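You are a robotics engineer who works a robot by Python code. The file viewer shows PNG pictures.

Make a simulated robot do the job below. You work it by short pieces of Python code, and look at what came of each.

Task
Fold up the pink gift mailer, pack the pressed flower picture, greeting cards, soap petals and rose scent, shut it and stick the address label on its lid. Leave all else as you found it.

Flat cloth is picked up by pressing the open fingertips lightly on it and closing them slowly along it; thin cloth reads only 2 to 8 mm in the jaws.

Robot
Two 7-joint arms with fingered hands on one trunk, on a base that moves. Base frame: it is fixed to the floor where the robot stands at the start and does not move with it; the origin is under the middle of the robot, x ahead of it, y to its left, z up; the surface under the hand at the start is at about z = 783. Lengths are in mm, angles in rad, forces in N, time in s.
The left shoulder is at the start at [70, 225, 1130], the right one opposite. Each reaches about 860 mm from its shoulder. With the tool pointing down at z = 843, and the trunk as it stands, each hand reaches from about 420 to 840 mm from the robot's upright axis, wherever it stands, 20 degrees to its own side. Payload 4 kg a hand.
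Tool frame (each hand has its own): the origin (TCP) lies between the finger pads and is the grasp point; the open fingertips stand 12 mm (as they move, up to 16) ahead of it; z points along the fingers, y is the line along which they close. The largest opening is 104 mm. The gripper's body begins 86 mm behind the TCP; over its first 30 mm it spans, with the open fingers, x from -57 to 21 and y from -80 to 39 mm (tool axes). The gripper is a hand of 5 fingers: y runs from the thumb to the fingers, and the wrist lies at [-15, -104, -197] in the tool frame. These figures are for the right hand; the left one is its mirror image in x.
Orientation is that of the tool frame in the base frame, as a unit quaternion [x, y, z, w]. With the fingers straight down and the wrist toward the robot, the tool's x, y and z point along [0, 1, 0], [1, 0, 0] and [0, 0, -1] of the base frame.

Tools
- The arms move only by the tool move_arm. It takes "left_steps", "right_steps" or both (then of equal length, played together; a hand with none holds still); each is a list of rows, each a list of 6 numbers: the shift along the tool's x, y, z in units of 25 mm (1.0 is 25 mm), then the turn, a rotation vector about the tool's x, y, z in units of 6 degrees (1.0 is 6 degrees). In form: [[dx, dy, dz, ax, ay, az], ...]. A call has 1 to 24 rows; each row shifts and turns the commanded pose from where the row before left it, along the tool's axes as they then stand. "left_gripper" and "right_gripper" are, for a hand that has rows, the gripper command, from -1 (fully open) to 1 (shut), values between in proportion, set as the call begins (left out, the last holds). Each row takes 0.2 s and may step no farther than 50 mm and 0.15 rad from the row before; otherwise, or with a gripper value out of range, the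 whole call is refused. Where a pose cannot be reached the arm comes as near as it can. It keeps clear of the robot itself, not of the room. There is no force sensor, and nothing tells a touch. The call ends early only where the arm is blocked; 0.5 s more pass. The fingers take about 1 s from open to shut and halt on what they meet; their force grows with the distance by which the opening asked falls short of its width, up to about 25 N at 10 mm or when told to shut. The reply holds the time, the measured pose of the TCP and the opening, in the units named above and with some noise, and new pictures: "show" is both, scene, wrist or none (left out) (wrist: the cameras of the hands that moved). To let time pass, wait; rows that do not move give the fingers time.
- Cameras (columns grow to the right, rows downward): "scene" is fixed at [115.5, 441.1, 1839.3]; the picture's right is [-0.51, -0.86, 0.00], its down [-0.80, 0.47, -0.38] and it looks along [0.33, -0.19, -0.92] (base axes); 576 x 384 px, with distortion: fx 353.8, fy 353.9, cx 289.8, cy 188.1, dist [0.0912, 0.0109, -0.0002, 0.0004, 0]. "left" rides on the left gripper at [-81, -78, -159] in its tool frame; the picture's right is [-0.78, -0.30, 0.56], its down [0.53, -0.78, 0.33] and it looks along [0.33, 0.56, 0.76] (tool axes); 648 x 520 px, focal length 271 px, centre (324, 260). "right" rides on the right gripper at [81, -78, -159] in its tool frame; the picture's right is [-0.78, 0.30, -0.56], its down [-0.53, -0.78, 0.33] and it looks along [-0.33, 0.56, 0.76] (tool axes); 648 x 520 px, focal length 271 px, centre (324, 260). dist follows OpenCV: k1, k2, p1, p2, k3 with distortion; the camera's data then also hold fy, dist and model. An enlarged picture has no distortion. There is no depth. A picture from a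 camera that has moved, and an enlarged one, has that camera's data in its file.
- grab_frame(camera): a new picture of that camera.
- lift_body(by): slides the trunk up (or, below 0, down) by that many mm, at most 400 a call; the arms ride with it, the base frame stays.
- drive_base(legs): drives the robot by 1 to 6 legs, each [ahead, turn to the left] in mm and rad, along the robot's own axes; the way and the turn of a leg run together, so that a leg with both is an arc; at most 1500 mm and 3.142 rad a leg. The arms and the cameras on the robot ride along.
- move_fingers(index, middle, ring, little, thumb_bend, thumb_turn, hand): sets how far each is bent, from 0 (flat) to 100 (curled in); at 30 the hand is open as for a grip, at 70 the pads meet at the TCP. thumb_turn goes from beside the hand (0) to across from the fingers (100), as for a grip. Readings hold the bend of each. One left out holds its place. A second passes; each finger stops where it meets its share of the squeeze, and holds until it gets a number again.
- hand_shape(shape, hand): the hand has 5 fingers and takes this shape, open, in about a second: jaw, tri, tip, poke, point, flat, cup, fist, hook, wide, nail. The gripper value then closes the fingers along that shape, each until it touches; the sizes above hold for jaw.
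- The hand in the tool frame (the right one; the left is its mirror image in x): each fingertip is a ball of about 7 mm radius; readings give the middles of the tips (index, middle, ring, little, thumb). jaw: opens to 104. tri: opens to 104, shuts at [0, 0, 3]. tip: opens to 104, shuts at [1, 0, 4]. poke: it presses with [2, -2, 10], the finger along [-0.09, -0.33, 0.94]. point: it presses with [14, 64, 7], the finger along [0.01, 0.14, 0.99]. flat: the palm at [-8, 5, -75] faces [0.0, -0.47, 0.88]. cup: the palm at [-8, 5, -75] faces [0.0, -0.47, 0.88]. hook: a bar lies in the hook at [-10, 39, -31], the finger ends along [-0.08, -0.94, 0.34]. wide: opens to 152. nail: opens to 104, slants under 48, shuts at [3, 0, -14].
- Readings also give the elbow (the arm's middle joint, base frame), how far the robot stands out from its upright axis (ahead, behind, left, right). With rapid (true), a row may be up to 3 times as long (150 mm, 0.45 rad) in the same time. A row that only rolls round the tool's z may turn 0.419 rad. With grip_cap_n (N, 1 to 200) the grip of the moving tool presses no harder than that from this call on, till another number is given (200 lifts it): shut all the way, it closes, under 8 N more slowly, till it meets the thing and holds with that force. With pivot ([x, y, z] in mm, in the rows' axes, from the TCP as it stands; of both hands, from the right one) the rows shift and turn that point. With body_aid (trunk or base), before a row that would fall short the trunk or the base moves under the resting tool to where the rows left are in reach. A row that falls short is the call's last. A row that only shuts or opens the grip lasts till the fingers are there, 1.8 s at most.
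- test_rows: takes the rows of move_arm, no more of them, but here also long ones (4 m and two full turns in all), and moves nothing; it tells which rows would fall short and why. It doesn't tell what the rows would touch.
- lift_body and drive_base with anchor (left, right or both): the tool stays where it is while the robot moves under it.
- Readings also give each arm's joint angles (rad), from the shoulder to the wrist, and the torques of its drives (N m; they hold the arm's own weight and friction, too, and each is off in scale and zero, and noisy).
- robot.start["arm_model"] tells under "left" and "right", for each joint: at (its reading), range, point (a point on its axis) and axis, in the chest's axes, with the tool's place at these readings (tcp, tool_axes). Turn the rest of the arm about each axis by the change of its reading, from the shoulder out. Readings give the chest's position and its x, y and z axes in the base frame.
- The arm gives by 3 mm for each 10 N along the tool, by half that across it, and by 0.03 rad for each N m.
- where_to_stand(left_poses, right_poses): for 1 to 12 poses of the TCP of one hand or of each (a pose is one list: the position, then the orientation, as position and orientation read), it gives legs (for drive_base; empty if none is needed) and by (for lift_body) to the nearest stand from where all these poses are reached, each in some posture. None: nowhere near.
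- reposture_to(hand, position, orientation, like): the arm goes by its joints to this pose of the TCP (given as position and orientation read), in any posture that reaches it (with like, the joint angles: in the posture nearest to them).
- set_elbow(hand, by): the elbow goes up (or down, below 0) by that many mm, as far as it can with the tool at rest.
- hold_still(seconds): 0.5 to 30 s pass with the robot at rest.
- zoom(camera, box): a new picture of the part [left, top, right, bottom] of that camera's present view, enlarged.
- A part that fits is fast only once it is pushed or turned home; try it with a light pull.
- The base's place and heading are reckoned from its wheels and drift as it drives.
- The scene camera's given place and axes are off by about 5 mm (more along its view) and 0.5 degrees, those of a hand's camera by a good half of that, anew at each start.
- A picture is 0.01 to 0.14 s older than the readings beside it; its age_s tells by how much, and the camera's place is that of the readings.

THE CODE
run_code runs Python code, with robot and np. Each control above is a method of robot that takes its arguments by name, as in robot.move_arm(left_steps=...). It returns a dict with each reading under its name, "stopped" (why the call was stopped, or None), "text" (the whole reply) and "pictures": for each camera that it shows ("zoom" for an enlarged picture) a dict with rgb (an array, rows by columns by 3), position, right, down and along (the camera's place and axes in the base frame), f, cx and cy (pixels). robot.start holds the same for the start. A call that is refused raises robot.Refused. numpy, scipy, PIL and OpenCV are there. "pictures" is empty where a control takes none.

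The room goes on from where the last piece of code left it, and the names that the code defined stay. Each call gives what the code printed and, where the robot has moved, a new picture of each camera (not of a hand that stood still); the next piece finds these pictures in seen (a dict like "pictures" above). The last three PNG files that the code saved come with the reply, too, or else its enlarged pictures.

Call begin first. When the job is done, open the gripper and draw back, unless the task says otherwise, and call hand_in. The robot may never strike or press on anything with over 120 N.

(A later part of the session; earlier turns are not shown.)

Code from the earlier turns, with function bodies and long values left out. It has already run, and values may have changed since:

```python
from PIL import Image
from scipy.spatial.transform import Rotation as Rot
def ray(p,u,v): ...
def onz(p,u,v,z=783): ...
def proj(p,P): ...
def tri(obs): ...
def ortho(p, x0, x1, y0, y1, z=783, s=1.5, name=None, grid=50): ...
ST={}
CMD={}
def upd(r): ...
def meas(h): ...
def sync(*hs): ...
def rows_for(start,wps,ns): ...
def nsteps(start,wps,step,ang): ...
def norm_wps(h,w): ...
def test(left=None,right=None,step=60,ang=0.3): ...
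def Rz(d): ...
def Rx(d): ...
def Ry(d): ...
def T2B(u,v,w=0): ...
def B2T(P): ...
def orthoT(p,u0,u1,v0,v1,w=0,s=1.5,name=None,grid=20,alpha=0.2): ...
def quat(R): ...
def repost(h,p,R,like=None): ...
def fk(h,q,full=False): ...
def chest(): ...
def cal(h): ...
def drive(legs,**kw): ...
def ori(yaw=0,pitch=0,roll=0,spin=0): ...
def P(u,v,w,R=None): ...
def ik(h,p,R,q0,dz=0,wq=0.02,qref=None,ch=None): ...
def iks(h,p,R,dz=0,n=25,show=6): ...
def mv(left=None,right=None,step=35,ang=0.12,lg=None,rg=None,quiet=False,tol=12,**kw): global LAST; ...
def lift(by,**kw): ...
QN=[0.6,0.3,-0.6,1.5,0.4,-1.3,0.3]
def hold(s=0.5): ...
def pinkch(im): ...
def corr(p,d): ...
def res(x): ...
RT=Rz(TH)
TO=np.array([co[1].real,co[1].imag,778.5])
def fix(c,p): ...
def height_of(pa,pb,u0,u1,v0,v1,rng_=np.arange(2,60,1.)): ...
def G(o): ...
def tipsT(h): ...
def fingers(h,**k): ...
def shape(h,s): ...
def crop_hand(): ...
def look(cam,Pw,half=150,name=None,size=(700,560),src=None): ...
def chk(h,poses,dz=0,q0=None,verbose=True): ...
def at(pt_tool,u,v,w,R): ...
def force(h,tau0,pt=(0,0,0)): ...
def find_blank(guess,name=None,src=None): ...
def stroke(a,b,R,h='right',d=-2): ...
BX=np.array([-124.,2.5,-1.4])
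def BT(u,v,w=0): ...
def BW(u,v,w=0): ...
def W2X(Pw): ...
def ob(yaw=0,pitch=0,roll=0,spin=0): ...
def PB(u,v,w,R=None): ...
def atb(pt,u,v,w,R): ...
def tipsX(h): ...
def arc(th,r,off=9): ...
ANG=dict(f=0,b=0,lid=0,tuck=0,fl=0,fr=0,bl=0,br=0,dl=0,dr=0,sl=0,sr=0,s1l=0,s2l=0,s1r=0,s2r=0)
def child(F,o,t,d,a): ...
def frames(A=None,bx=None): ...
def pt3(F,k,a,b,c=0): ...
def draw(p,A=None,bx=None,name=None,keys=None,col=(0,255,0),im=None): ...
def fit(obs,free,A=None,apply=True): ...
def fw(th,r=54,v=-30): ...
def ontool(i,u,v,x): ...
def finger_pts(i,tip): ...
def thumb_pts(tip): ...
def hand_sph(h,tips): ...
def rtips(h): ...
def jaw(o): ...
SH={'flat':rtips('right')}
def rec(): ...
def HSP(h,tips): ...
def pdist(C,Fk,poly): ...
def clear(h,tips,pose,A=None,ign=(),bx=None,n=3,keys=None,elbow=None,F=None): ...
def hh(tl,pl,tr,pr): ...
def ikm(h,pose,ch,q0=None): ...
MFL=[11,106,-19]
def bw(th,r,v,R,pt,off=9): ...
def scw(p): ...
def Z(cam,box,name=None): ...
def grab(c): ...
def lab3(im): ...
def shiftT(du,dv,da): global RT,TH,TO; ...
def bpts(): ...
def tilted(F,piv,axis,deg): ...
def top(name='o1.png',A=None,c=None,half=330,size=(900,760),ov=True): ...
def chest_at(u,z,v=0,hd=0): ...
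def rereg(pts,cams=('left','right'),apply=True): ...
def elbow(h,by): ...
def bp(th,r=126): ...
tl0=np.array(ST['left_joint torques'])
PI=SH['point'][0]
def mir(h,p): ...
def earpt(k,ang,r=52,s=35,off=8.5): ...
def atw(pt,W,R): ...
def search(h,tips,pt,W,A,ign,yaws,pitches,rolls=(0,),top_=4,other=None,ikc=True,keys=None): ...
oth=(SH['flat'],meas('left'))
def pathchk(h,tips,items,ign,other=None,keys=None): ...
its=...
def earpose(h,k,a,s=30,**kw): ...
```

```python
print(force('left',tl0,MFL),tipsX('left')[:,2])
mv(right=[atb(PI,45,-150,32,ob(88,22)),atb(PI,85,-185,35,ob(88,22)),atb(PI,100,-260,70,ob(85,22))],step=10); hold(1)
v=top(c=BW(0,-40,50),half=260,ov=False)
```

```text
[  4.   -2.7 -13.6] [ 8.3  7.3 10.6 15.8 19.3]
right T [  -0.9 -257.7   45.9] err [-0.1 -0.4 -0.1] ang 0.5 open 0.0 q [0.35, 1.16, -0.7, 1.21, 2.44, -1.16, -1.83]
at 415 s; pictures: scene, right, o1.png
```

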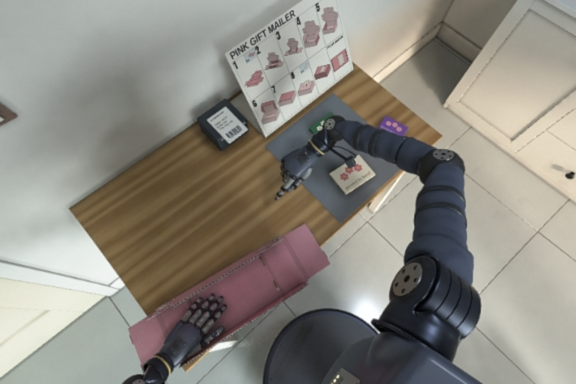

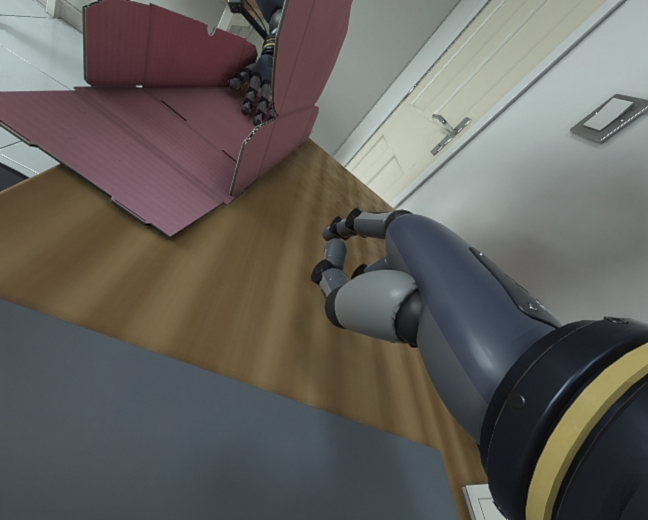

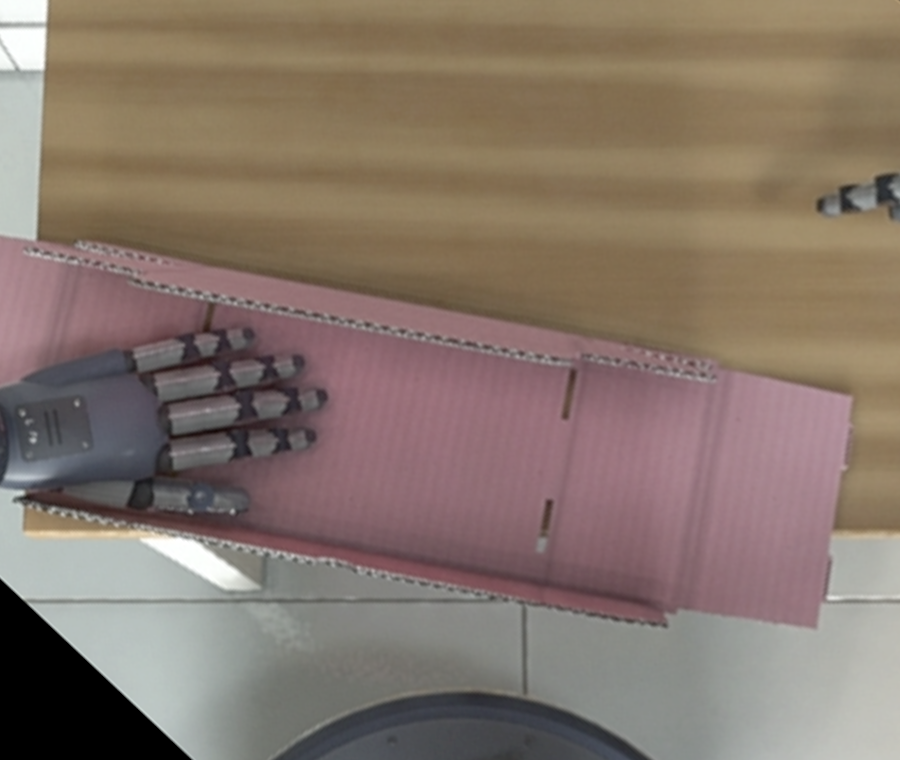

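```python
fit([(v,569,393,'base',40.5,-112),(v,545,525,'base',-40.5,-112),(v,852,396,'s2r',76.5,71),(v,816,628,'s2r',76.5,-71),(v,716,378,'dr',70.5,122),(v,25,250,'dl',70.5,122),(v,667,624,'fr',73,60.5),(v,14,499,'fl',73,60.5)],['U','V','Y','b','f'],dict(b=100,dr=0))
R1=ob(60,22)
its=[(atb(PI,-110,-260,110,ob(75,22)),{}),(atb(PI,-115,-130,90,R1),{}),(atb(PI,-105,-100,14,R1),{}),(atb(PI,-86,-100,14,R1),{}),(atb(PI,-60,-100,14,R1),{})]
pathchk('right',SH['point'],its,[('index2','f')],(SH['flat'],meas('left')))
```

```text
{'U': -128.7, 'V': 66.3, 'Y': -10.8, 'b': 105.2, 'f': 77.7} res [ 0.4  0.2  0.6 -0.7 -2.1 -0.5 -1.2 -0.   4.1  1.4 -3.7 -1.2  3.7  0.9 -2.  -0.6]
{} ik 0.0 0.02 [(81, 'index2', 'fr'), (107, 'index2', 's2r')] (314, 'index2', 'index2')
{} ik 388.1 0.02 [(19, 'index2', 'fr'), (34, 'index1', 'f')] (197, 'index2', 'index2')
{} ik 0.0 0.21 [(-9, 'little0', 'fr'), (17, 'index1', 'f')] (150, 'index2', 'index2')
{} ik 0.0 0.22 [(-10, 'middle0', 'fr'), (-2, 'index1', 'f')] (140, 'index2', 'index2')
{} ik 0.0 0.23 [(-11, 'palm', 'fr'), (5, 'index2', 'base')] (131, 'index2', 'index2')
at 415 s; pictures: none, as the robot has not moved
```

```python
R1=ori(60,15)
e0=BT(-72,-235); print(e0)
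its=[(at(PI,-150,-260,110,ori(75,20)),{}),(at(PI,e0[0]-25,e0[1]-10,70,R1),{}),(at(PI,e0[0]-20,e0[1],1,R1),{}),(at(PI,-204,e0[1],1,R1),{})]
pathchk('right',SH['point'],its,[('index2','s2r')],(SH['flat'],meas('left')))
```

```text
[-243.6 -150.9    0. ]
{} ik 2.7 0.02 [(103, 'index2', 'table'), (124, 'index1', 's2r')] (364, 'middle2', 'index2')
{} ik 51.6 0.02 [(54, 'index2', 'fr'), (78, 'index1', 's2r')] (290, 'index2', 'index2')
{} ik 282.1 0.02 [(16, 'index1', 's2r'), (32, 'index2', 's1r')] (273, 'index2', 'index2')
{} ik 254.8 0.02 [(4, 'index2', 'table'), (5, 'thumb1', 's2r')] (252, 'index2', 'index2')
at 415 s; pictures: none, as the robot has not moved
```

```python
def lidpt(b,s=55,v=-92,off=8.5):
    return pt3(frames({'b':b}),'lid',s,v,off)
for b in(105,85,60):
    print(b,search('right',SH['point'],PI,lidpt(b),{'b':b},[('index2','lid')],range(20,81,15),(10,25,40),(0,),other=(SH['flat'],meas('left')),top_=4))
```

```text
105 [((8, 'index1', 'lid'), 20, 40, 0, 0.21), ((7, 'index1', 'lid'), 35, 40, 0, 0.19), ((2, 'little0', 'dr'), 50, 40, 0, 0.24)]
85 [((9, 'index2', 'dr'), 20, 40, 0, 0.22), ((9, 'index2', 'dr'), 35, 40, 0, 0.22), ((4, 'little0', 'dr'), 50, 40, 0, 0.3), ((-8, 'ring0', 'dr'), 65, 10, 0, 0.22)]
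60 [((9, 'index2', 'dr'), 20, 40, 0, 0.34), ((9, 'index2', 'dr'), 35, 10, 0, 0.18), ((9, 'index2', 'dr'), 35, 25, 0, 0.22), ((9, 'index2', 'dr'), 35, 40, 0, 0.36)]
at 415 s; pictures: none, as the robot has not moved
```

```python
pL,RL=CMD['left']
mv(left=(pL+[0,0,22],None),step=8,quiet=True)
mv(left=(pL+[0,0,50]+RT@[5,150,0],None),step=20,quiet=True)
mv(left=P(-100,380,120,ori(-50,14)),right=P(-60,-250,130,ori(50,10))); 
drive([[0,float(np.radians(-38))],[-50,0],[0,float(np.radians(25))]]); hold(); sync()
mv(left=P(-90,330,150,ori(-20,10)),right=P(-90,-280,150,ori(10,10))); hold(); sync()
FIXP=[(-193,277),(-185,-303),(175,-303),(385,277),(-193,-200),(0,277),(150,277)]
def slotp(): return [tuple(np.round(BT(a,b)[:2]).astype(int)) for a,b in[(40.5,112),(40.5,-112),(-40.5,112),(-40.5,-112),(73,-279),(-73,-279),(73,279),(-73,279)]]
rereg(FIXP[:4]+slotp()); v=top(c=BW(0,0,50),half=300)
```

```text
left T [-101.9  380.9  119.6] err [-1.9  0.9 -0.4] ang 0.3 open 96.2 q [0.89, 1.11, -1.18, 1.65, 2.02, -0.73, -1.04]
right T [ -58.6 -248.2  130.6] err [1.4 1.8 0.6] ang 0.5 open 0.0 q [0.05, 1.81, -0.76, 2.06, 2.74, -0.13, -1.41]
base [-196.8, 380.3, 0.268] stopped None T [-592.1   31.6    2.8] hd 2.4
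left T [-89.6 331.5 151.1] err [0.4 1.5 1.1] ang 0.2 open 96.2 q [0.89, 1.3, -1.22, 2.06, 0.81, -0.65, 0.63]
right T [ -89.7 -278.8  151.1] err [0.3 1.2 1.1] ang 0.2 open 0.0 q [-0.77, 2.32, -0.06, 2.15, 2.86, 0.54, -0.67]
shift (-1.8-1.9j) rot 0.09 res [0.5 0.5]
at 434 s; pictures: scene, right, left, zs.png, o1.png
```

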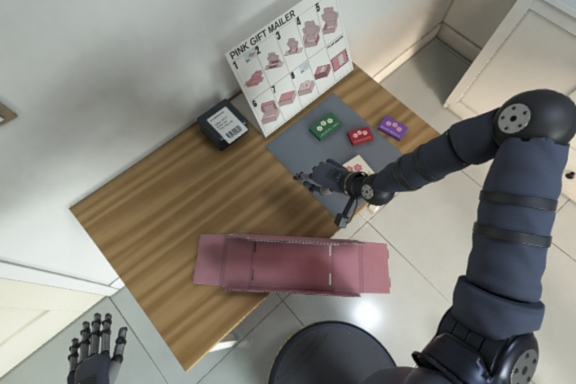

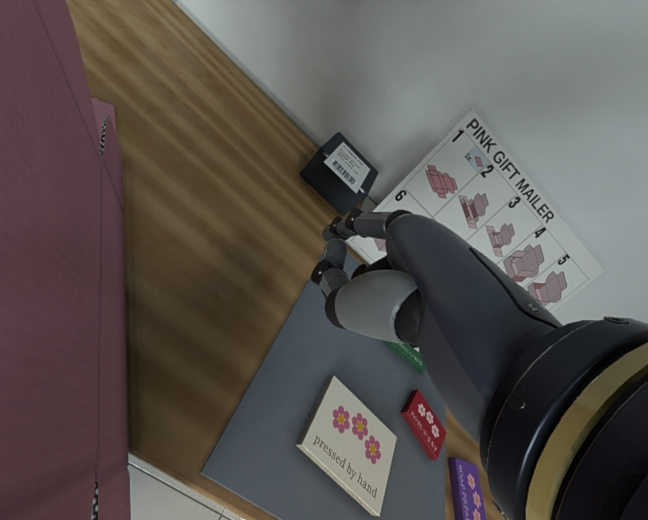

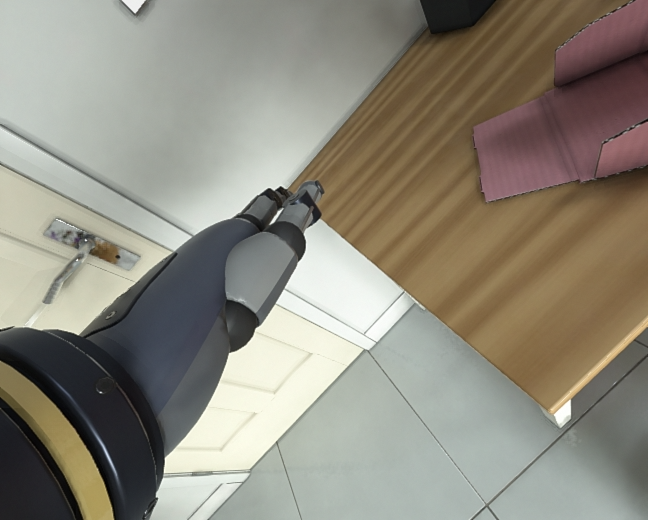

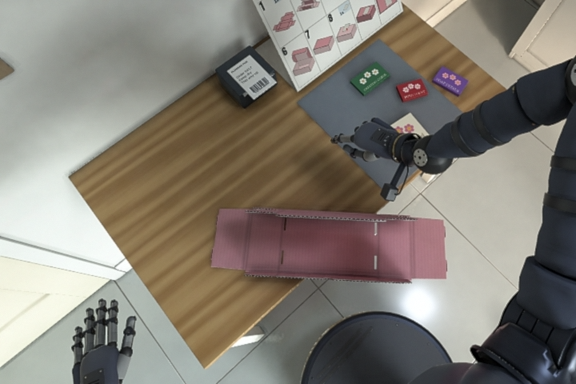

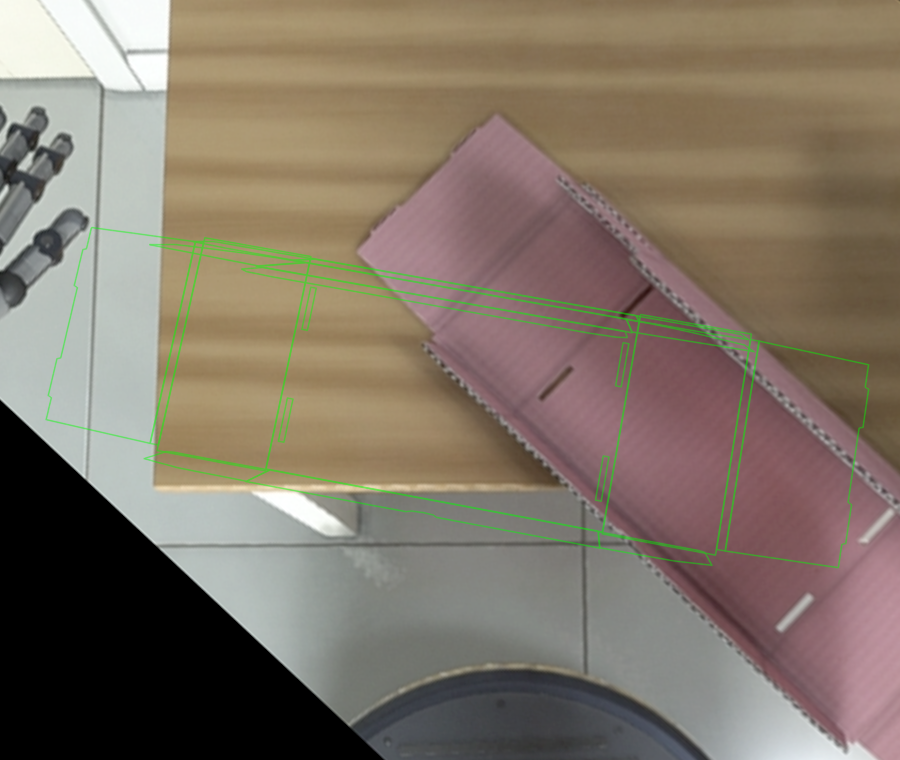

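```python
v=top(c=T2B(-170,-140,50),half=330,ov=False)
obs_=[]
sc=Z('scene',[170,200,410,330],'z1.png')
print([B2T(onz(v,*px,TO[2]+1)) for px in[(0,0)]])
```

```text
[array([119.2, 196.9,   1. ])]
at 434 s; pictures: o1.png, z1.png
```

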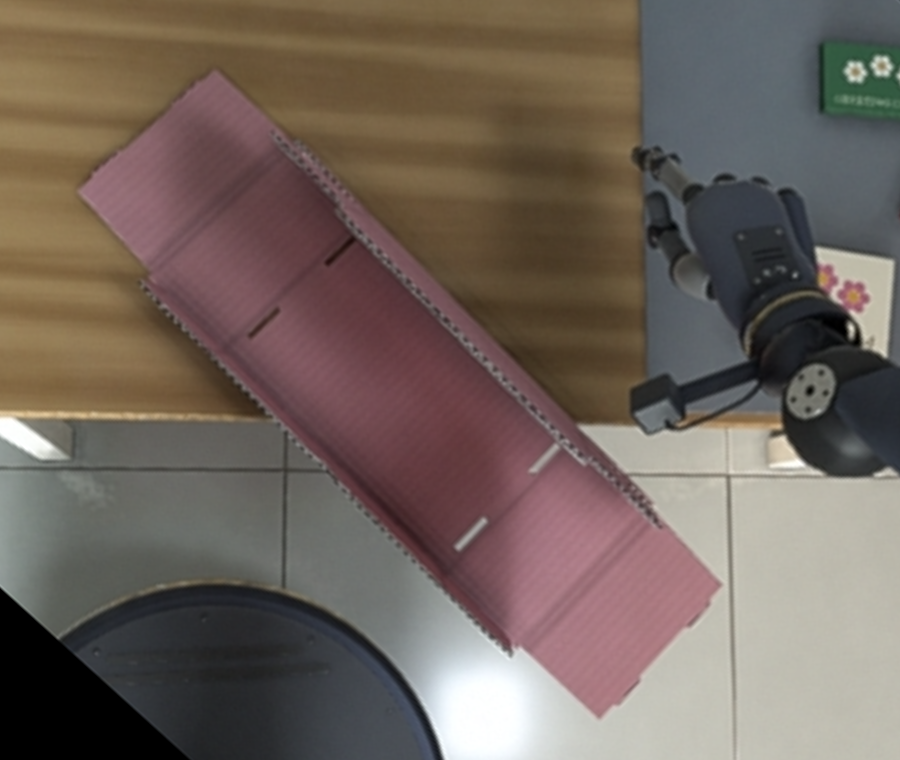

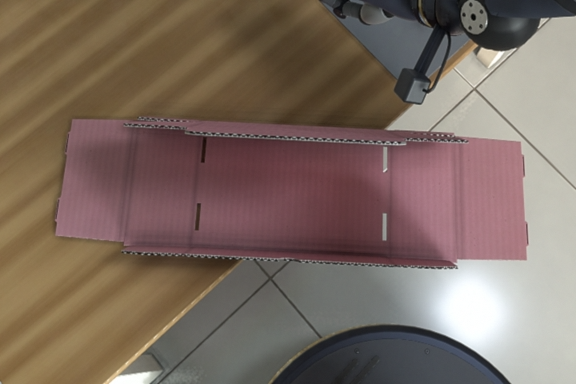

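```python
BX[:]=[-175,-110,-44]
fit([(v,340,252,'base',40.5,112),(v,264,323,'base',-40.5,112),(v,544,459,'base',40.5,-112),(v,471,534,'base',-40.5,-112),(v,722,584,'s2r',76.5,71),(v,601,717,'s2r',76.5,-71),(v,217,69,'s2l',76.5,71),(v,78,191,'s2l',76.5,-71),(v,273,132,'dl',70.5,122),(v,660,525,'dr',70.5,122),(v,512,655,'fr',73,60.5),(v,141,283,'fl',73,60.5)],['U','V','Y','b','f'])
def now(n=3):
    for h in('left','right'):
        print(h,clear(h,rtips(h),meas(h),elbow=np.array(ST[h+'_elbow']),n=n))
now()
for uu,vv in[(10,70),(0,150)]:
  print(BT(uu,vv),search('left',SH['flat'],MFL,BW(uu,vv,8),{},[('','base'),('','sl'),('','table')],range(-50,41,15),(-25,-15,-5),top_=5))
```

```text
{'U': -172.7, 'V': -113.7, 'Y': -44.7, 'b': 106.0, 'f': 76.6} res [ 0.2 -1.2  0.3 -0.2  0.5 -1.2  1.  -1.3 -0.7 -1.4 -2.2  0.5 -1.3  0.6 -0.1  0.9 -2.1 -1.9  4.9  4.9  1.2  2.3 -1.8 -2.8]
left [(184, 'middle2', 'table'), (241, 'index2', 's2l'), (241, 'thumb2', 'fl')]
right [(23, 'cam', 'tuck'), (62, 'cam', 'lid'), (68, 'cam', 'dr')]
[-116.4  -70.9    0. ] [((36, 'palm', 'f'), 25, -25, 0, 0.2), ((34, 'thumb0', 'f'), 10, -25, 0, 0.24), ((23, 'thumb0', 'f'), -5, -25, 0, 0.31), ((21, 'palm', 'f'), 40, -15, 0, 0.16), ((18, 'thumb0', 'f'), -50, -25, 0, 0.42)]
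[-67.3  -6.9   0. ] [((24, 'ring2', 's1l'), 25, -25, 0, 0.24), ((21, 'ring2', 's1l'), 10, -25, 0, 0.3), ((15, 'thumb0', 'f'), -5, -25, 0, 0.37), ((14, 'palm', 'fl'), 40, -15, 0, 0.3), ((12, 'palm', 'fl'), 25, -15, 0, 0.41)]
at 434 s; pictures: none, as the robot has not moved
```

```python
def interp(a,b,n):
    rv=Rot.from_matrix(a[1].T@b[1]).as_rotvec(); return [(a[0]+(b[0]-a[0])*t,a[1]@Rot.from_rotvec(rv*t).as_matrix()) for t in np.linspace(0,1,n+1)[1:]]
def sweep(h,wps,ign=(),A=None,tips=None,keys=None,show=True):
    """clearance and joint margin along a whole path from the present pose"""
    wps=norm_wps(h,wps); cur=CMD[h]; q=np.array(ST[h+'_joint angles']); F=frames(A); tips=rtips(h) if tips is None else tips
    o='left' if h=='right' else 'right'; worst=999; out=[]
    for w in wps:
        n=max(1,int(np.linalg.norm(w[0]-cur[0])/18),int(Rot.from_matrix(cur[1].T@w[1]).magnitude()/0.1)); cs=[];ms=[];hs=[]
        for po in interp(cur,w,n):
            q,e,m,el=ik(h,*po,q,qref=q); ms.append(m if e<2 else -e); cs.append(clear(h,tips,po,ign=ign,F=F,n=1,elbow=el if e<2 else None,keys=keys)[0])
            hs.append(hh(tips,po,rtips(o),CMD[o]) if h=='left' else hh(rtips(o),CMD[o],tips,po))
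        out.append((min(cs),round(float(min(ms)),2),min(hs)[0])); cur=w; worst=min(worst,min(cs)[0],min(hs)[0])
    if show: print(h,out)
    return worst
def go(h,wps,ign=(),A=None,lim=3,tips=None,keys=None,**kw):
    if sweep(h,wps,ign,A,tips,keys)<lim: raise RuntimeError('too close, not moved')
    return mv(**{h:wps},**kw)
go('right',P(-40,-370,170),step=20)
RH=ob(-3,-22)
go('left',[at(MFL,-30,150,150,ori(-40,0)),atb(MFL,5,110,130,RH),atb(MFL,15,62,25,RH)],step=25); hold(); sync('left'); print(tipsX('left'))
tl0=np.array(ST['left_joint torques'])
mv(left=atb(MFL,15,62,1,RH),step=5); print(tipsX('left'),force('left',tl0,MFL))
```

```text
right [((44, 'cam', 'tuck'), 0.03, 479)]
right T [ -40.5 -371.2  171. ] err [-0.5 -1.2  1. ] ang 0.3 open 0.0 q [-0.67, 2.19, -0.12, 1.85, 2.48, 0.18, -0.4]
left [((115, 'index2', 'fl'), 0.42, 445), ((25, 'middle2', 'dl'), 0.43, 258), ((16, 'middle2', 'base'), 0.55, 240)]
left T [-200.3  -11.5   45.2] err [-2.7 -1.9 -1.9] ang 0.4 open 96.2 q [1.03, 0.21, -1.57, 1.73, 0.88, -1.34, 0.67]
[[  6.3  37.6  31.7]
 [ 14.4  59.5  22.5]
 [ 10.8  81.1  30. ]
 [ -4.3 104.6  49.9]
 [-23.9  10.7  67. ]]
left T [-196.   -10.1   25. ] err [ 1.6 -0.5  1.9] ang 1.2 open 96.2 q [1.0, 0.22, -1.59, 1.7, 0.83, -1.28, 0.67]
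[[  8.9  40.9  14.3]
 [ 18.4  62.9   6.2]
 [ 13.1  84.4  12.8]
 [ -2.7 107.8  32.3]
 [-22.   13.8  48.8]] [ 2.3 -2.5 -9.2]
at 442 s; pictures: scene, right, left
```

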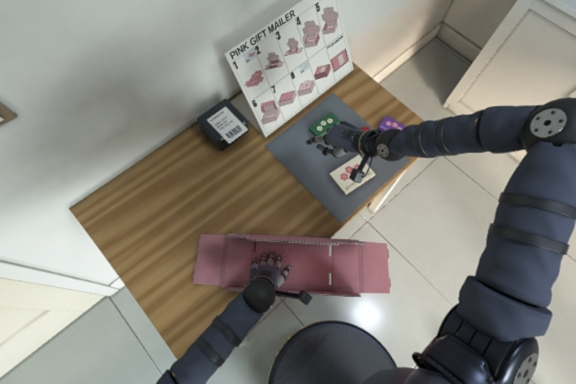

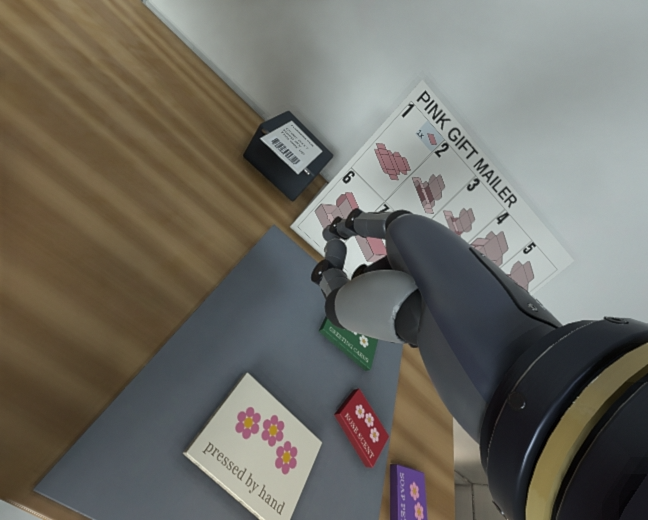

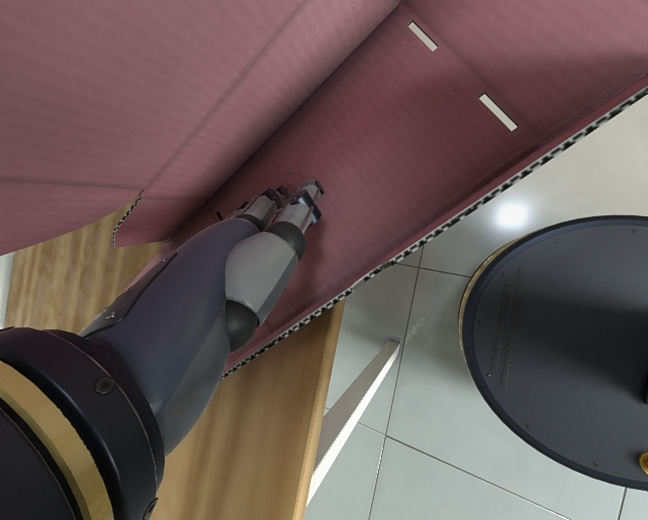

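```python
mv(left=atb(MFL,18,162,0,RH),step=8); print(tipsX('left')[1],force('left',tl0,MFL))
v=top(c=T2B(-130,-60,50),half=330,ov=True)
```

```text
left T [-127.9   58.4   27.5] err [-2.7 -1.   5.4] ang 1.6 open 96.2 q [1.06, 0.36, -1.54, 1.6, 0.97, -1.17, 0.41]
[ 17.5 157.9   7.9] [ 3.5  3.6 -5.4]
at 445 s; pictures: scene, left, o1.png
```

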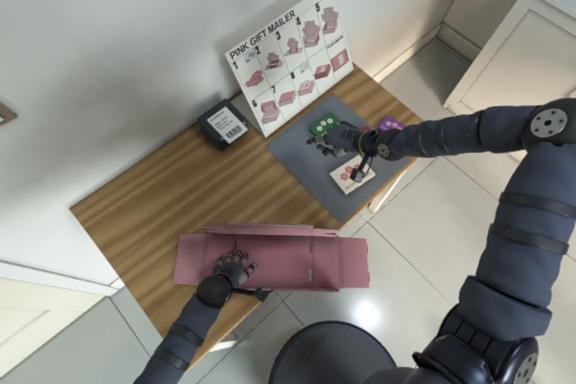

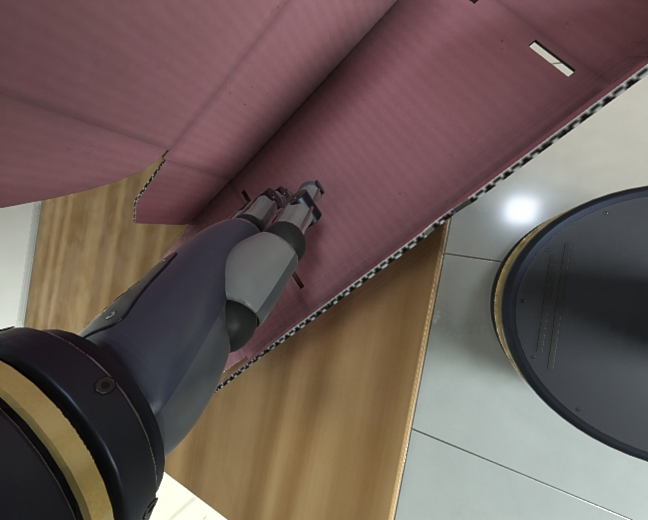

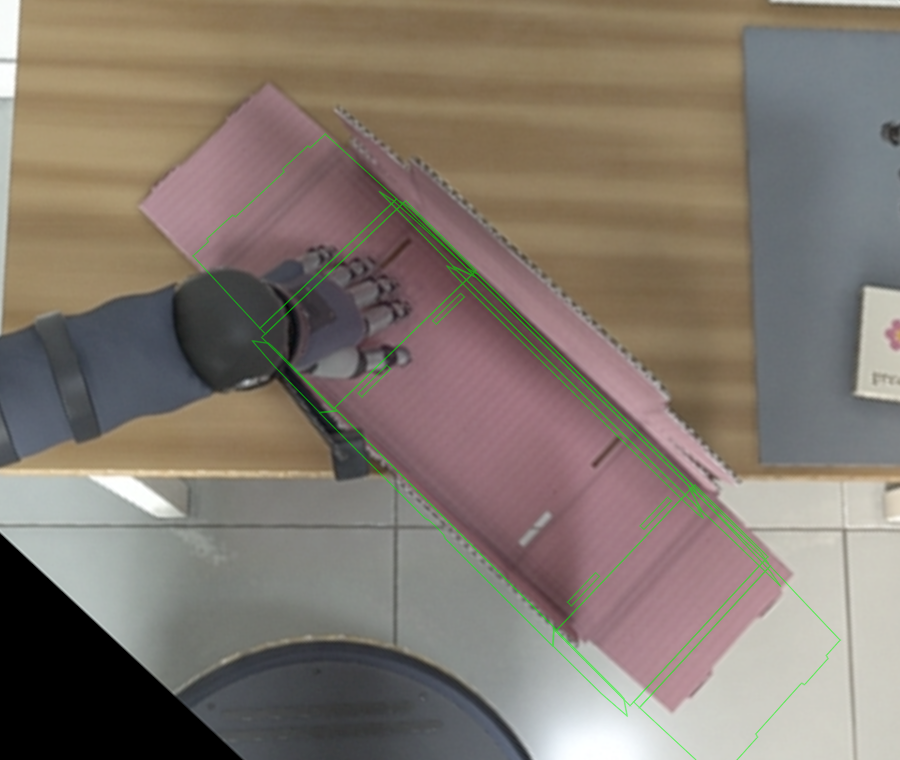

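```python
fit([(v,399,251,'base',40.5,112),(v,606,454,'base',40.5,-112),(v,536,529,'base',-40.5,-112),(v,793,574,'s2r',76.5,71),(v,673,711,'s2r',76.5,-71),(v,267,83,'s2l',76.5,71),(v,139,206,'s2l',76.5,-71),(v,336,108,'dl',70.5,122),(v,740,481,'dr',70.5,122),(v,578,643,'fr',73,60.5)],['U','V','Y','b','f'])
pL=CMD['left'][0]
mv(left=(pL+[0,0,25],None),step=10,quiet=True)
RH=ob(-3,-22); ign=[('','base'),('','sl'),('','table')]
go('left',[atb(MFL,38,10,25,RH)],ign=ign,step=20,quiet=True)
mv(left=atb(MFL,38,10,0,RH),step=6,quiet=True)
mv(left=(CMD['left'][0]+RT@[60,160,0],None),step=8)
v=top(c=T2B(-100,10,50),half=330,ov=False)
```

```text
{'U': -128.0, 'V': -75.2, 'Y': -43.2, 'b': 100.4, 'f': 78.9} res [-3.6  2.   0.2 -3.2 -0.4 -1.6 -0.8 -2.  -1.9  0.2  1.8 -0.5 -0.   0.1 -1.4 -3.3  2.7  4.5  3.   2.8]
left [((25, 'middle2', 'b'), 0.55, 216)]
left T [-113.7  131.5   24.7] err [ 0.7 -3.   2.6] ang 1.8 open 96.2 q [1.07, 0.54, -1.53, 1.65, 1.03, -1.11, 0.32]
at 454 s; pictures: scene, left, o1.png
```

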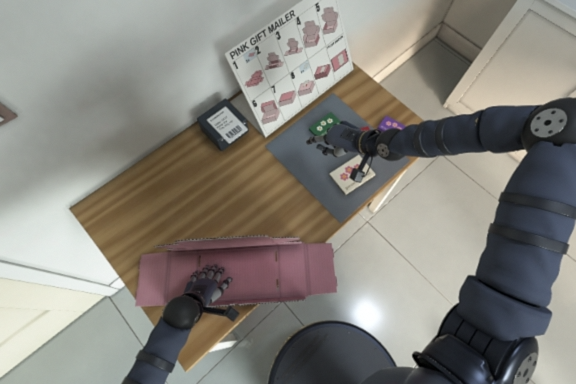

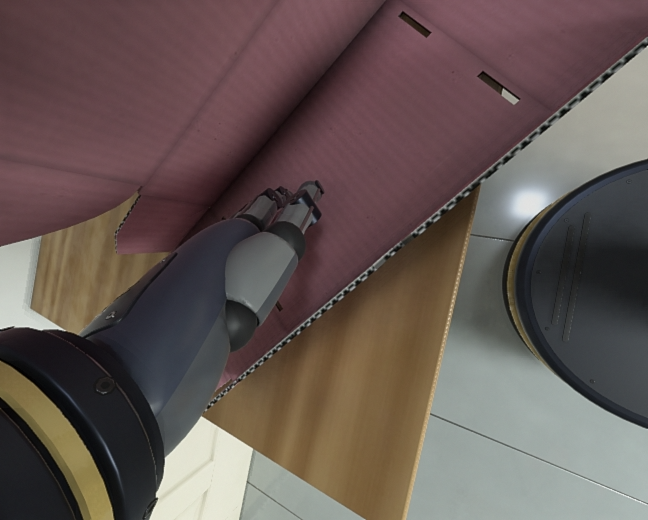

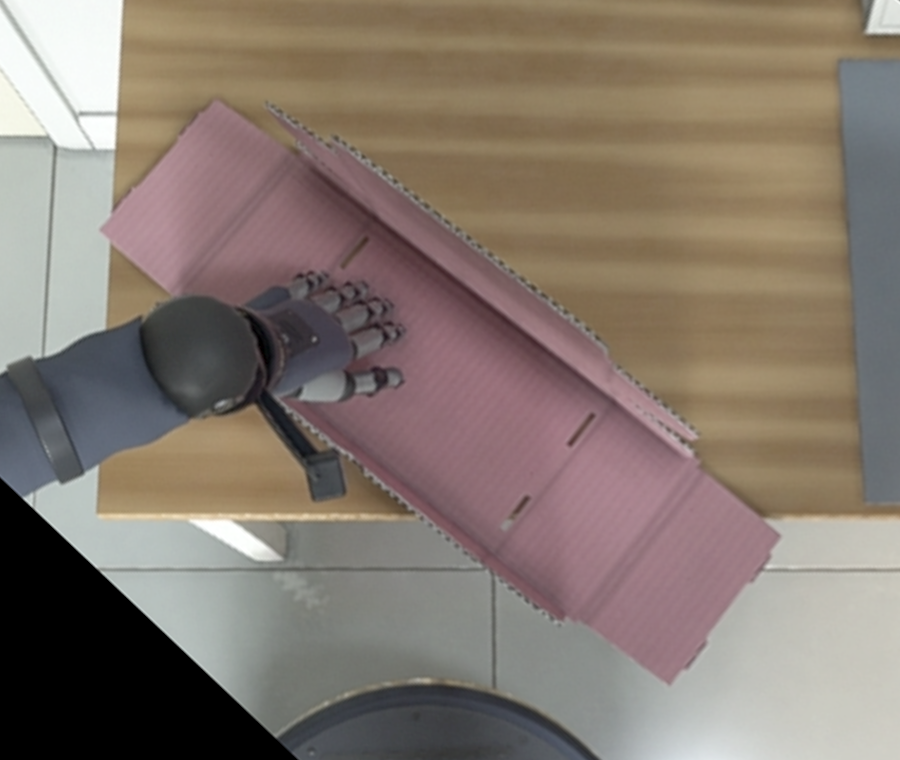

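```python
fit([(v,356,252,'base',40.5,112),(v,582,429,'base',40.5,-112),(v,516,513,'base',-40.5,-112),(v,780,538,'s2r',76.5,71),(v,671,684,'s2r',76.5,-71),(v,215,99,'s2l',76.5,71),(v,101,229,'s2l',76.5,-71),(v,265,104,'dl',70.5,122),(v,697,436,'dr',70.5,122),(v,561,622,'fr',73,60.5)],['U','V','Y','b','f'])
sc=grab('scene'); print('cabinet foot',B2T(onz(sc,446,110,0)),B2T(onz(sc,530,190,0)),B2T(onz(sc,443,103,100)))
print(np.round(ST['right_joint angles'],2).tolist(),B2T(ST['right_elbow']))
for tgt in[P(-200,-560,200,ori(-20,15)),P(-280,-560,180,ori(-20,20)),P(-120,-560,200,ori(-10,15))]:
    sweep('right',tgt); q,e,m,el=ik('right',*tgt,QN,qref=QN); print(np.round(q,2).tolist(),e,m,B2T(el))
```

```text
{'U': -89.8, 'V': 22.0, 'Y': -38.7, 'b': 99.7, 'f': 78.6} res [-1.4  0.2 -0.9  0.  -0.3 -1.4  0.9 -3.2 -2.9  1.2  2.5 -1.4 -1.5  1.1 -2.7 -2.9  3.   3.2  2.9  2.3]
cabinet foot [  -14.8 -1515.1  -780.2] [ -634.4 -1435.1  -780.2] [   11.1 -1455.5  -680.2]
[-0.67, 2.19, -0.12, 1.85, 2.48, 0.19, -0.4] [-364.  -450.1  589.1]
right [((177, 'index2', 'table'), 0.36, 373)]
[-0.12, 0.5, 1.04, 1.98, 0.76, -1.43, -0.26] 0.025626168930909264 0.5292108483683033 [-527.4 -358.6  169.7]
right [((176, 'index2', 'table'), 0.37, 370)]
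[-0.32, 0.32, 1.26, 2.08, 0.97, -1.32, -0.44] 0.018116910033666667 0.43806413745342265 [-595.6 -310.8  156.9]
right [((178, 'index2', 'table'), 0.38, 377)]
[0.02, 0.64, 0.83, 1.74, 0.84, -1.35, -0.35] 0.02784870160785905 0.6605925521750509 [-483.7 -394.3  196. ]
at 454 s; pictures: none, as the robot has not moved
```

```python
tgt=P(-240,-580,200,ori(-20,18))
go('right',tgt)
q,e,m,el=ik('right',*tgt,QN,qref=QN)
try: repost('right',*tgt,like=q)
except robot.Refused as ex: print(ex)
```

```text
right [((177, 'index2', 'table'), 0.37, 373)]
right T [-240.  -580.1  201.7] err [ 0.  -0.1  1.7] ang 0.5 open 0.0 q [0.3, 2.19, -1.35, 1.99, 2.04, 0.43, -0.01]
right [ 283.2 -139.9  979.8] [-0.6, 0.6, 1.12, 1.99, 1.04, -1.07, -0.14] elbow [-147.6, -47.8, 1011.9]
at 462 s; pictures: scene, right
```

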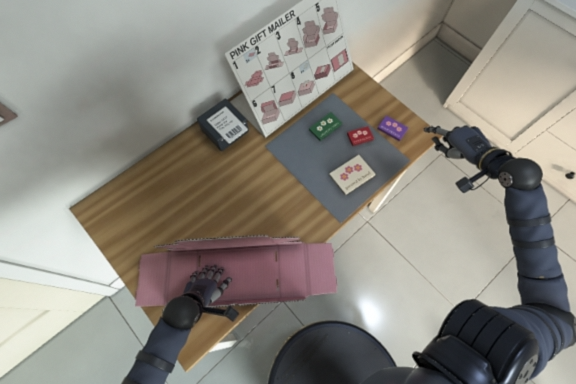

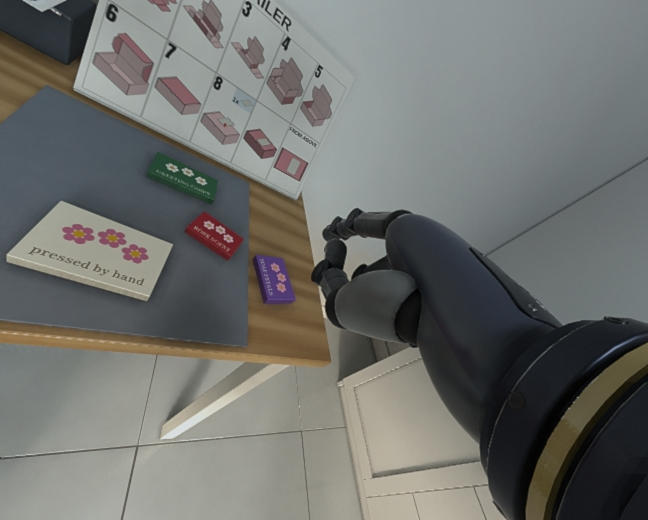

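```python
ANG.update(b=99,f=80)
go('left',[(CMD['left'][0]+[0,0,30],None)],lim=-20,step=10,quiet=True)
go('left',[atb(MFL,-30,75,170,ob(-3,-12))],step=20,quiet=True)
drive([[-70,0]]); hold(); sync(); now()
shape('left','jaw'); mv(left=(None,None),lg=1,quiet=True); hold(1)
JS=rtips('left'); print(JS)
for uu in(35,39,43):
    po=PB(uu,-25,13,ob(0,0)); print(uu,clear('left',JS,po,dict(b=87),ign=[('','base'),('','table')],n=3),clear('left',JS,po,dict(b=87,f=136,br=135,fr=0),ign=[('','base'),('','table'),('','b'),('','lid')],n=2),round(ikm('left',po,chest())[0],2))
def fwp(th,r=56,v=-35,R=None): a,w=arc(th,r,8.5); return atb(PI,-76.7+a,v,w,R)
H1=PB(39,-25,13,ob(0,0))
for y,pt in[(35,45),(50,45),(60,55),(45,60)]:
    print(y,pt); pathchk('right',SH['point'],[(fwp(t,R=ob(y,pt)),{'f':t,'b':87}) for t in(75,105,136)],[('index2','f')],(JS,H1))
```

```text
left [((22, 'middle2', 'base'), 0.82, 524)]
left [((38, 'middle2', 'base'), 0.38, 526)]
base [-262.0, 364.8, 0.261] stopped None T [-657.3   33.9    2.8] hd 1.9
left [(82, 'middle2', 'f'), (112, 'ring2', 'fl'), (127, 'ring2', 'lid')]
right [(220, 'index2', 'table'), (393, 'cam', 'dr'), (401, 'thumb1', 's2r')]
[[  6.1   5.1   5.4]
 [ -9.6   2.3   2.7]
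 [-27.5   4.4  -0.1]
 [-42.5   6.1 -12. ]
 [ -1.1  -1.8   0.8]]
35 [(3, 'middle0', 'b'), (4, 'middle0', 'lid'), (64, 'index0', 'dr')] [(15, 'thumb0', 'f'), (28, 'index2', 'br')] 0.39
39 [(-1, 'middle0', 'b'), (0, 'middle0', 'lid'), (63, 'index0', 'dr')] [(19, 'thumb0', 'f'), (27, 'thumb0', 'br')] 0.38
43 [(-5, 'middle0', 'b'), (-4, 'middle0', 'lid'), (63, 'index0', 'dr')] [(23, 'thumb0', 'f'), (25, 'thumb0', 'br')] 0.37
35 45
{'f': 75, 'b': 87} ik 10.4 0.02 [(7, 'index1', 'f'), (24, 'little0', 'fr')] (89, 'wring', 'index2')
{'f': 105, 'b': 87} ik 1.7 0.02 [(12, 'index1', 'f'), (24, 'little0', 'fr')] (62, 'thumb0', 'index2')
{'f': 136, 'b': 87} ik 0.0 0.04 [(11, 'ring0', 'f'), (14, 'ring0', 'fr')] (37, 'thumb0', 'index2')
50 45
{'f': 75, 'b': 87} ik 0.0 0.17 [(2, 'little0', 'fr'), (5, 'little0', 'f')] (89, 'wring', 'index2')
{'f': 105, 'b': 87} ik 0.0 0.18 [(2, 'little0', 'fr'), (4, 'ring0', 'f')] (62, 'thumb0', 'index2')
{'f': 136, 'b': 87} ik 0.0 0.23 [(-2, 'ring0', 'f'), (0, 'ring1', 'fr')] (37, 'thumb0', 'index2')
60 55
{'f': 75, 'b': 87} ik 0.0 0.48 [(-10, 'little0', 'fr'), (-3, 'little0', 'f')] (89, 'wring', 'index2')
{'f': 105, 'b': 87} ik 0.0 0.52 [(-9, 'little0', 'fr'), (-8, 'ring1', 'f')] (62, 'thumb0', 'index2')
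{'f': 136, 'b': 87} ik 0.0 0.56 [(-9, 'ring0', 'f'), (-8, 'ring2', 'fr')] (37, 'thumb0', 'index2')
45 60
{'f': 75, 'b': 87} ik 0.0 0.21 [(8, 'index1', 'f'), (13, 'little0', 'fr')] (89, 'wring', 'index2')
{'f': 105, 'b': 87} ik 0.0 0.23 [(3, 'little0', 'fr'), (3, 'ring0', 'f')] (62, 'thumb0', 'index2')
{'f': 136, 'b': 87} ik 0.0 0.27 [(-9, 'little1', 'fr'), (-8, 'ring0', 'f')] (37, 'thumb0', 'index2')
at 473 s; pictures: scene, right, left
```

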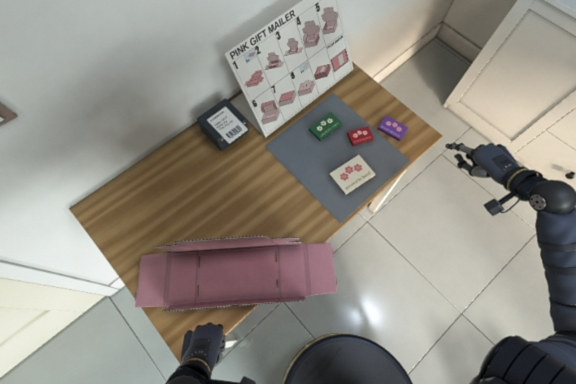

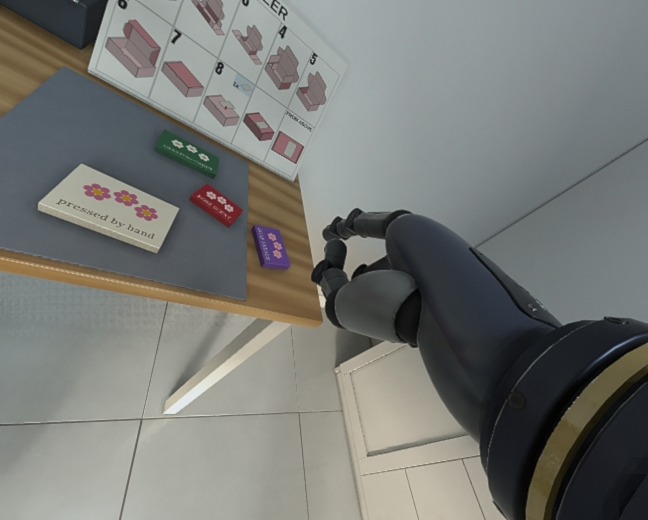

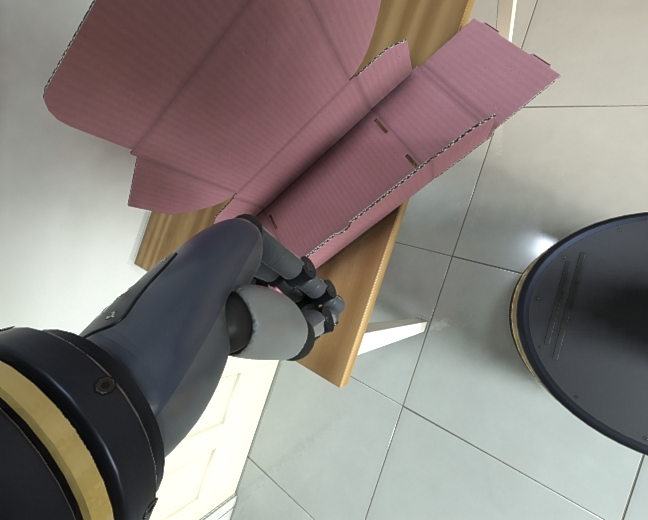

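```python
ignb=[('','base'),('','table')]
go('left',[PB(-20,-10,150,ob(0,0)),PB(10,-15,25)],step=20); hold(); sync('left')
tl0=np.array(ST['left_joint torques'])
mv(left=PB(14,-15,9),step=5); print(tipsX('left')[:,2],force('left',tl0))
R2=ob(48,35)
its=[(atw(PI,lidpt(100,v=-260,off=30),ob(60,30)),{}),(atw(PI,lidpt(100,v=-90,off=25),R2),{})]+[(atw(PI,lidpt(b,v=-90),R2),{'b':b}) for b in(100,85,70,50)]
pathchk('right',SH['point'],its,[('index2','lid'),('index2','dr')],(JS,CMD['left']))
```

```text
left [((19, 'middle0', 'lid'), 0.42, 456), ((9, 'middle0', 'lid'), 0.67, 455)]
left T [-92.4   2.1  23.8] err [-1.  -1.9 -1.2] ang 0.4 open 0.1 q [1.0, 0.26, -1.47, 1.36, 0.72, -0.83, 0.54]
left T [-89.5   1.8  13.8] err [-1.2  0.3  4.8] ang 0.2 open 0.1 q [0.99, 0.25, -1.47, 1.31, 0.72, -0.79, 0.52]
[10.8 10.8 14.  26.  13.7] [ 1.4 -1.1 -5.6]
{} ik 0.0 0.21 [(90, 'index1', 'dr'), (97, 'index2', 'br')] (164, 'cam', 'index2')
{} ik 0.0 0.02 [(22, 'little0', 'dr'), (24, 'index1', 'lid')] (41, 'cam', 'palm')
{'b': 100} ik 0.0 0.04 [(3, 'little0', 'dr'), (5, 'index1', 'lid')] (52, 'cam', 'palm')
{'b': 85} ik 0.0 0.09 [(6, 'little0', 'dr'), (8, 'index1', 'lid')] (69, 'cam', 'cam')
{'b': 70} ik 0.0 0.16 [(8, 'little0', 'dr'), (10, 'index1', 'lid')] (60, 'cam', 'cam')
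{'b': 50} ik 0.0 0.25 [(8, 'ring0', 'dr'), (12, 'index1', 'lid')] (65, 'cam', 'cam')
at 479 s; pictures: scene, left
```

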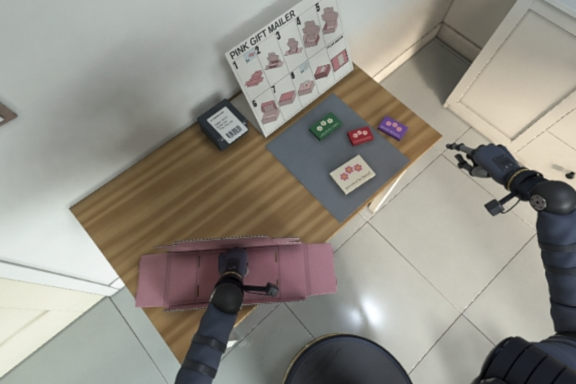

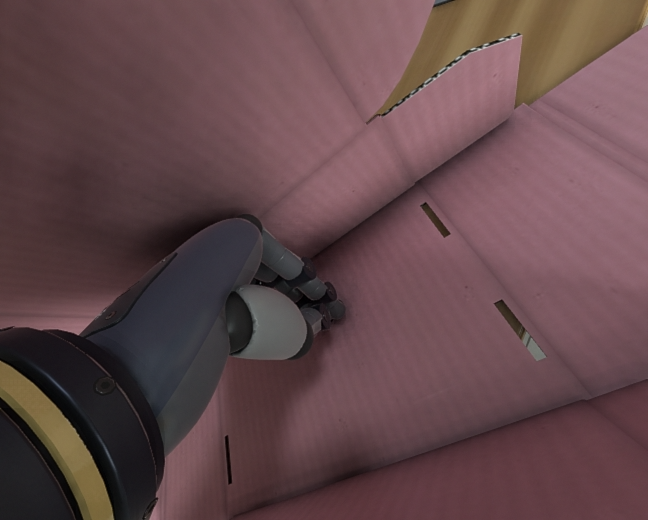

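```python
mv(left=PB(14,-15,24),step=8,quiet=True)
lift(80,anchor='both'); hold(); sync()
mv(left=PB(14,-15,24),quiet=True); tl0=np.array(ST['left_joint torques'])
mv(left=PB(14,-15,8),step=5); print(force('left',tl0))
go('right',[P(-200,-400,170,ori(5,25)),atw(PI,lidpt(100,v=-260,off=30),ob(60,30)),atw(PI,lidpt(100,v=-90,off=25),R2)],step=25)
mv(right=[atw(PI,lidpt(b,v=-90),R2) for b in(100,85,70,55)],step=8); hold(1)
pr=grab('left'); im1=draw(pr,dict(b=55))
mv(right=[atw(PI,lidpt(b,v=-90),R2) for b in(70,85,105)],step=10); hold(1)
pr=grab('left'); Image.fromarray(np.hstack([im1,draw(pr,dict(b=85))])).save('z1.png')
v=top(A=dict(b=85),c=BW(0,0,60),half=260)
```

```text
chest [-264.0, 363.6, 1311.1] None
left T [-85.8   1.   14. ] err [ 2.5 -0.6  6. ] ang 0.5 open 0.1 q [0.9, 0.15, -1.52, 1.05, 0.7, -0.6, 0.46]
[-0.9 -1.1 -8.8]
right [((190, 'index2', 'table'), 0.55, 321), ((81, 'index2', 'dr'), 0.45, 163), ((19, 'index2', 'lid'), 0.09, 40)]
right T [-171.7  -85.7   90.7] err [ 0.1  2.4 -0.7] ang 0.3 open 0.0 q [-0.35, -0.15, -0.03, 1.9, 0.28, -0.33, -0.46]
right T [ -83.2 -162.    79.2] err [-3.  -0.6  0.6] ang 0.3 open 0.0 q [-0.08, 0.17, -0.07, 1.64, 0.31, -0.3, -0.16]
right T [-170.6  -91.3   91.5] err [-2.8 -0.   0.4] ang 0.4 open 96.1 q [-0.33, -0.03, -0.1, 1.9, 0.05, -0.32, -0.12]
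at 500 s; pictures: scene, right, z1.png, o1.png
```

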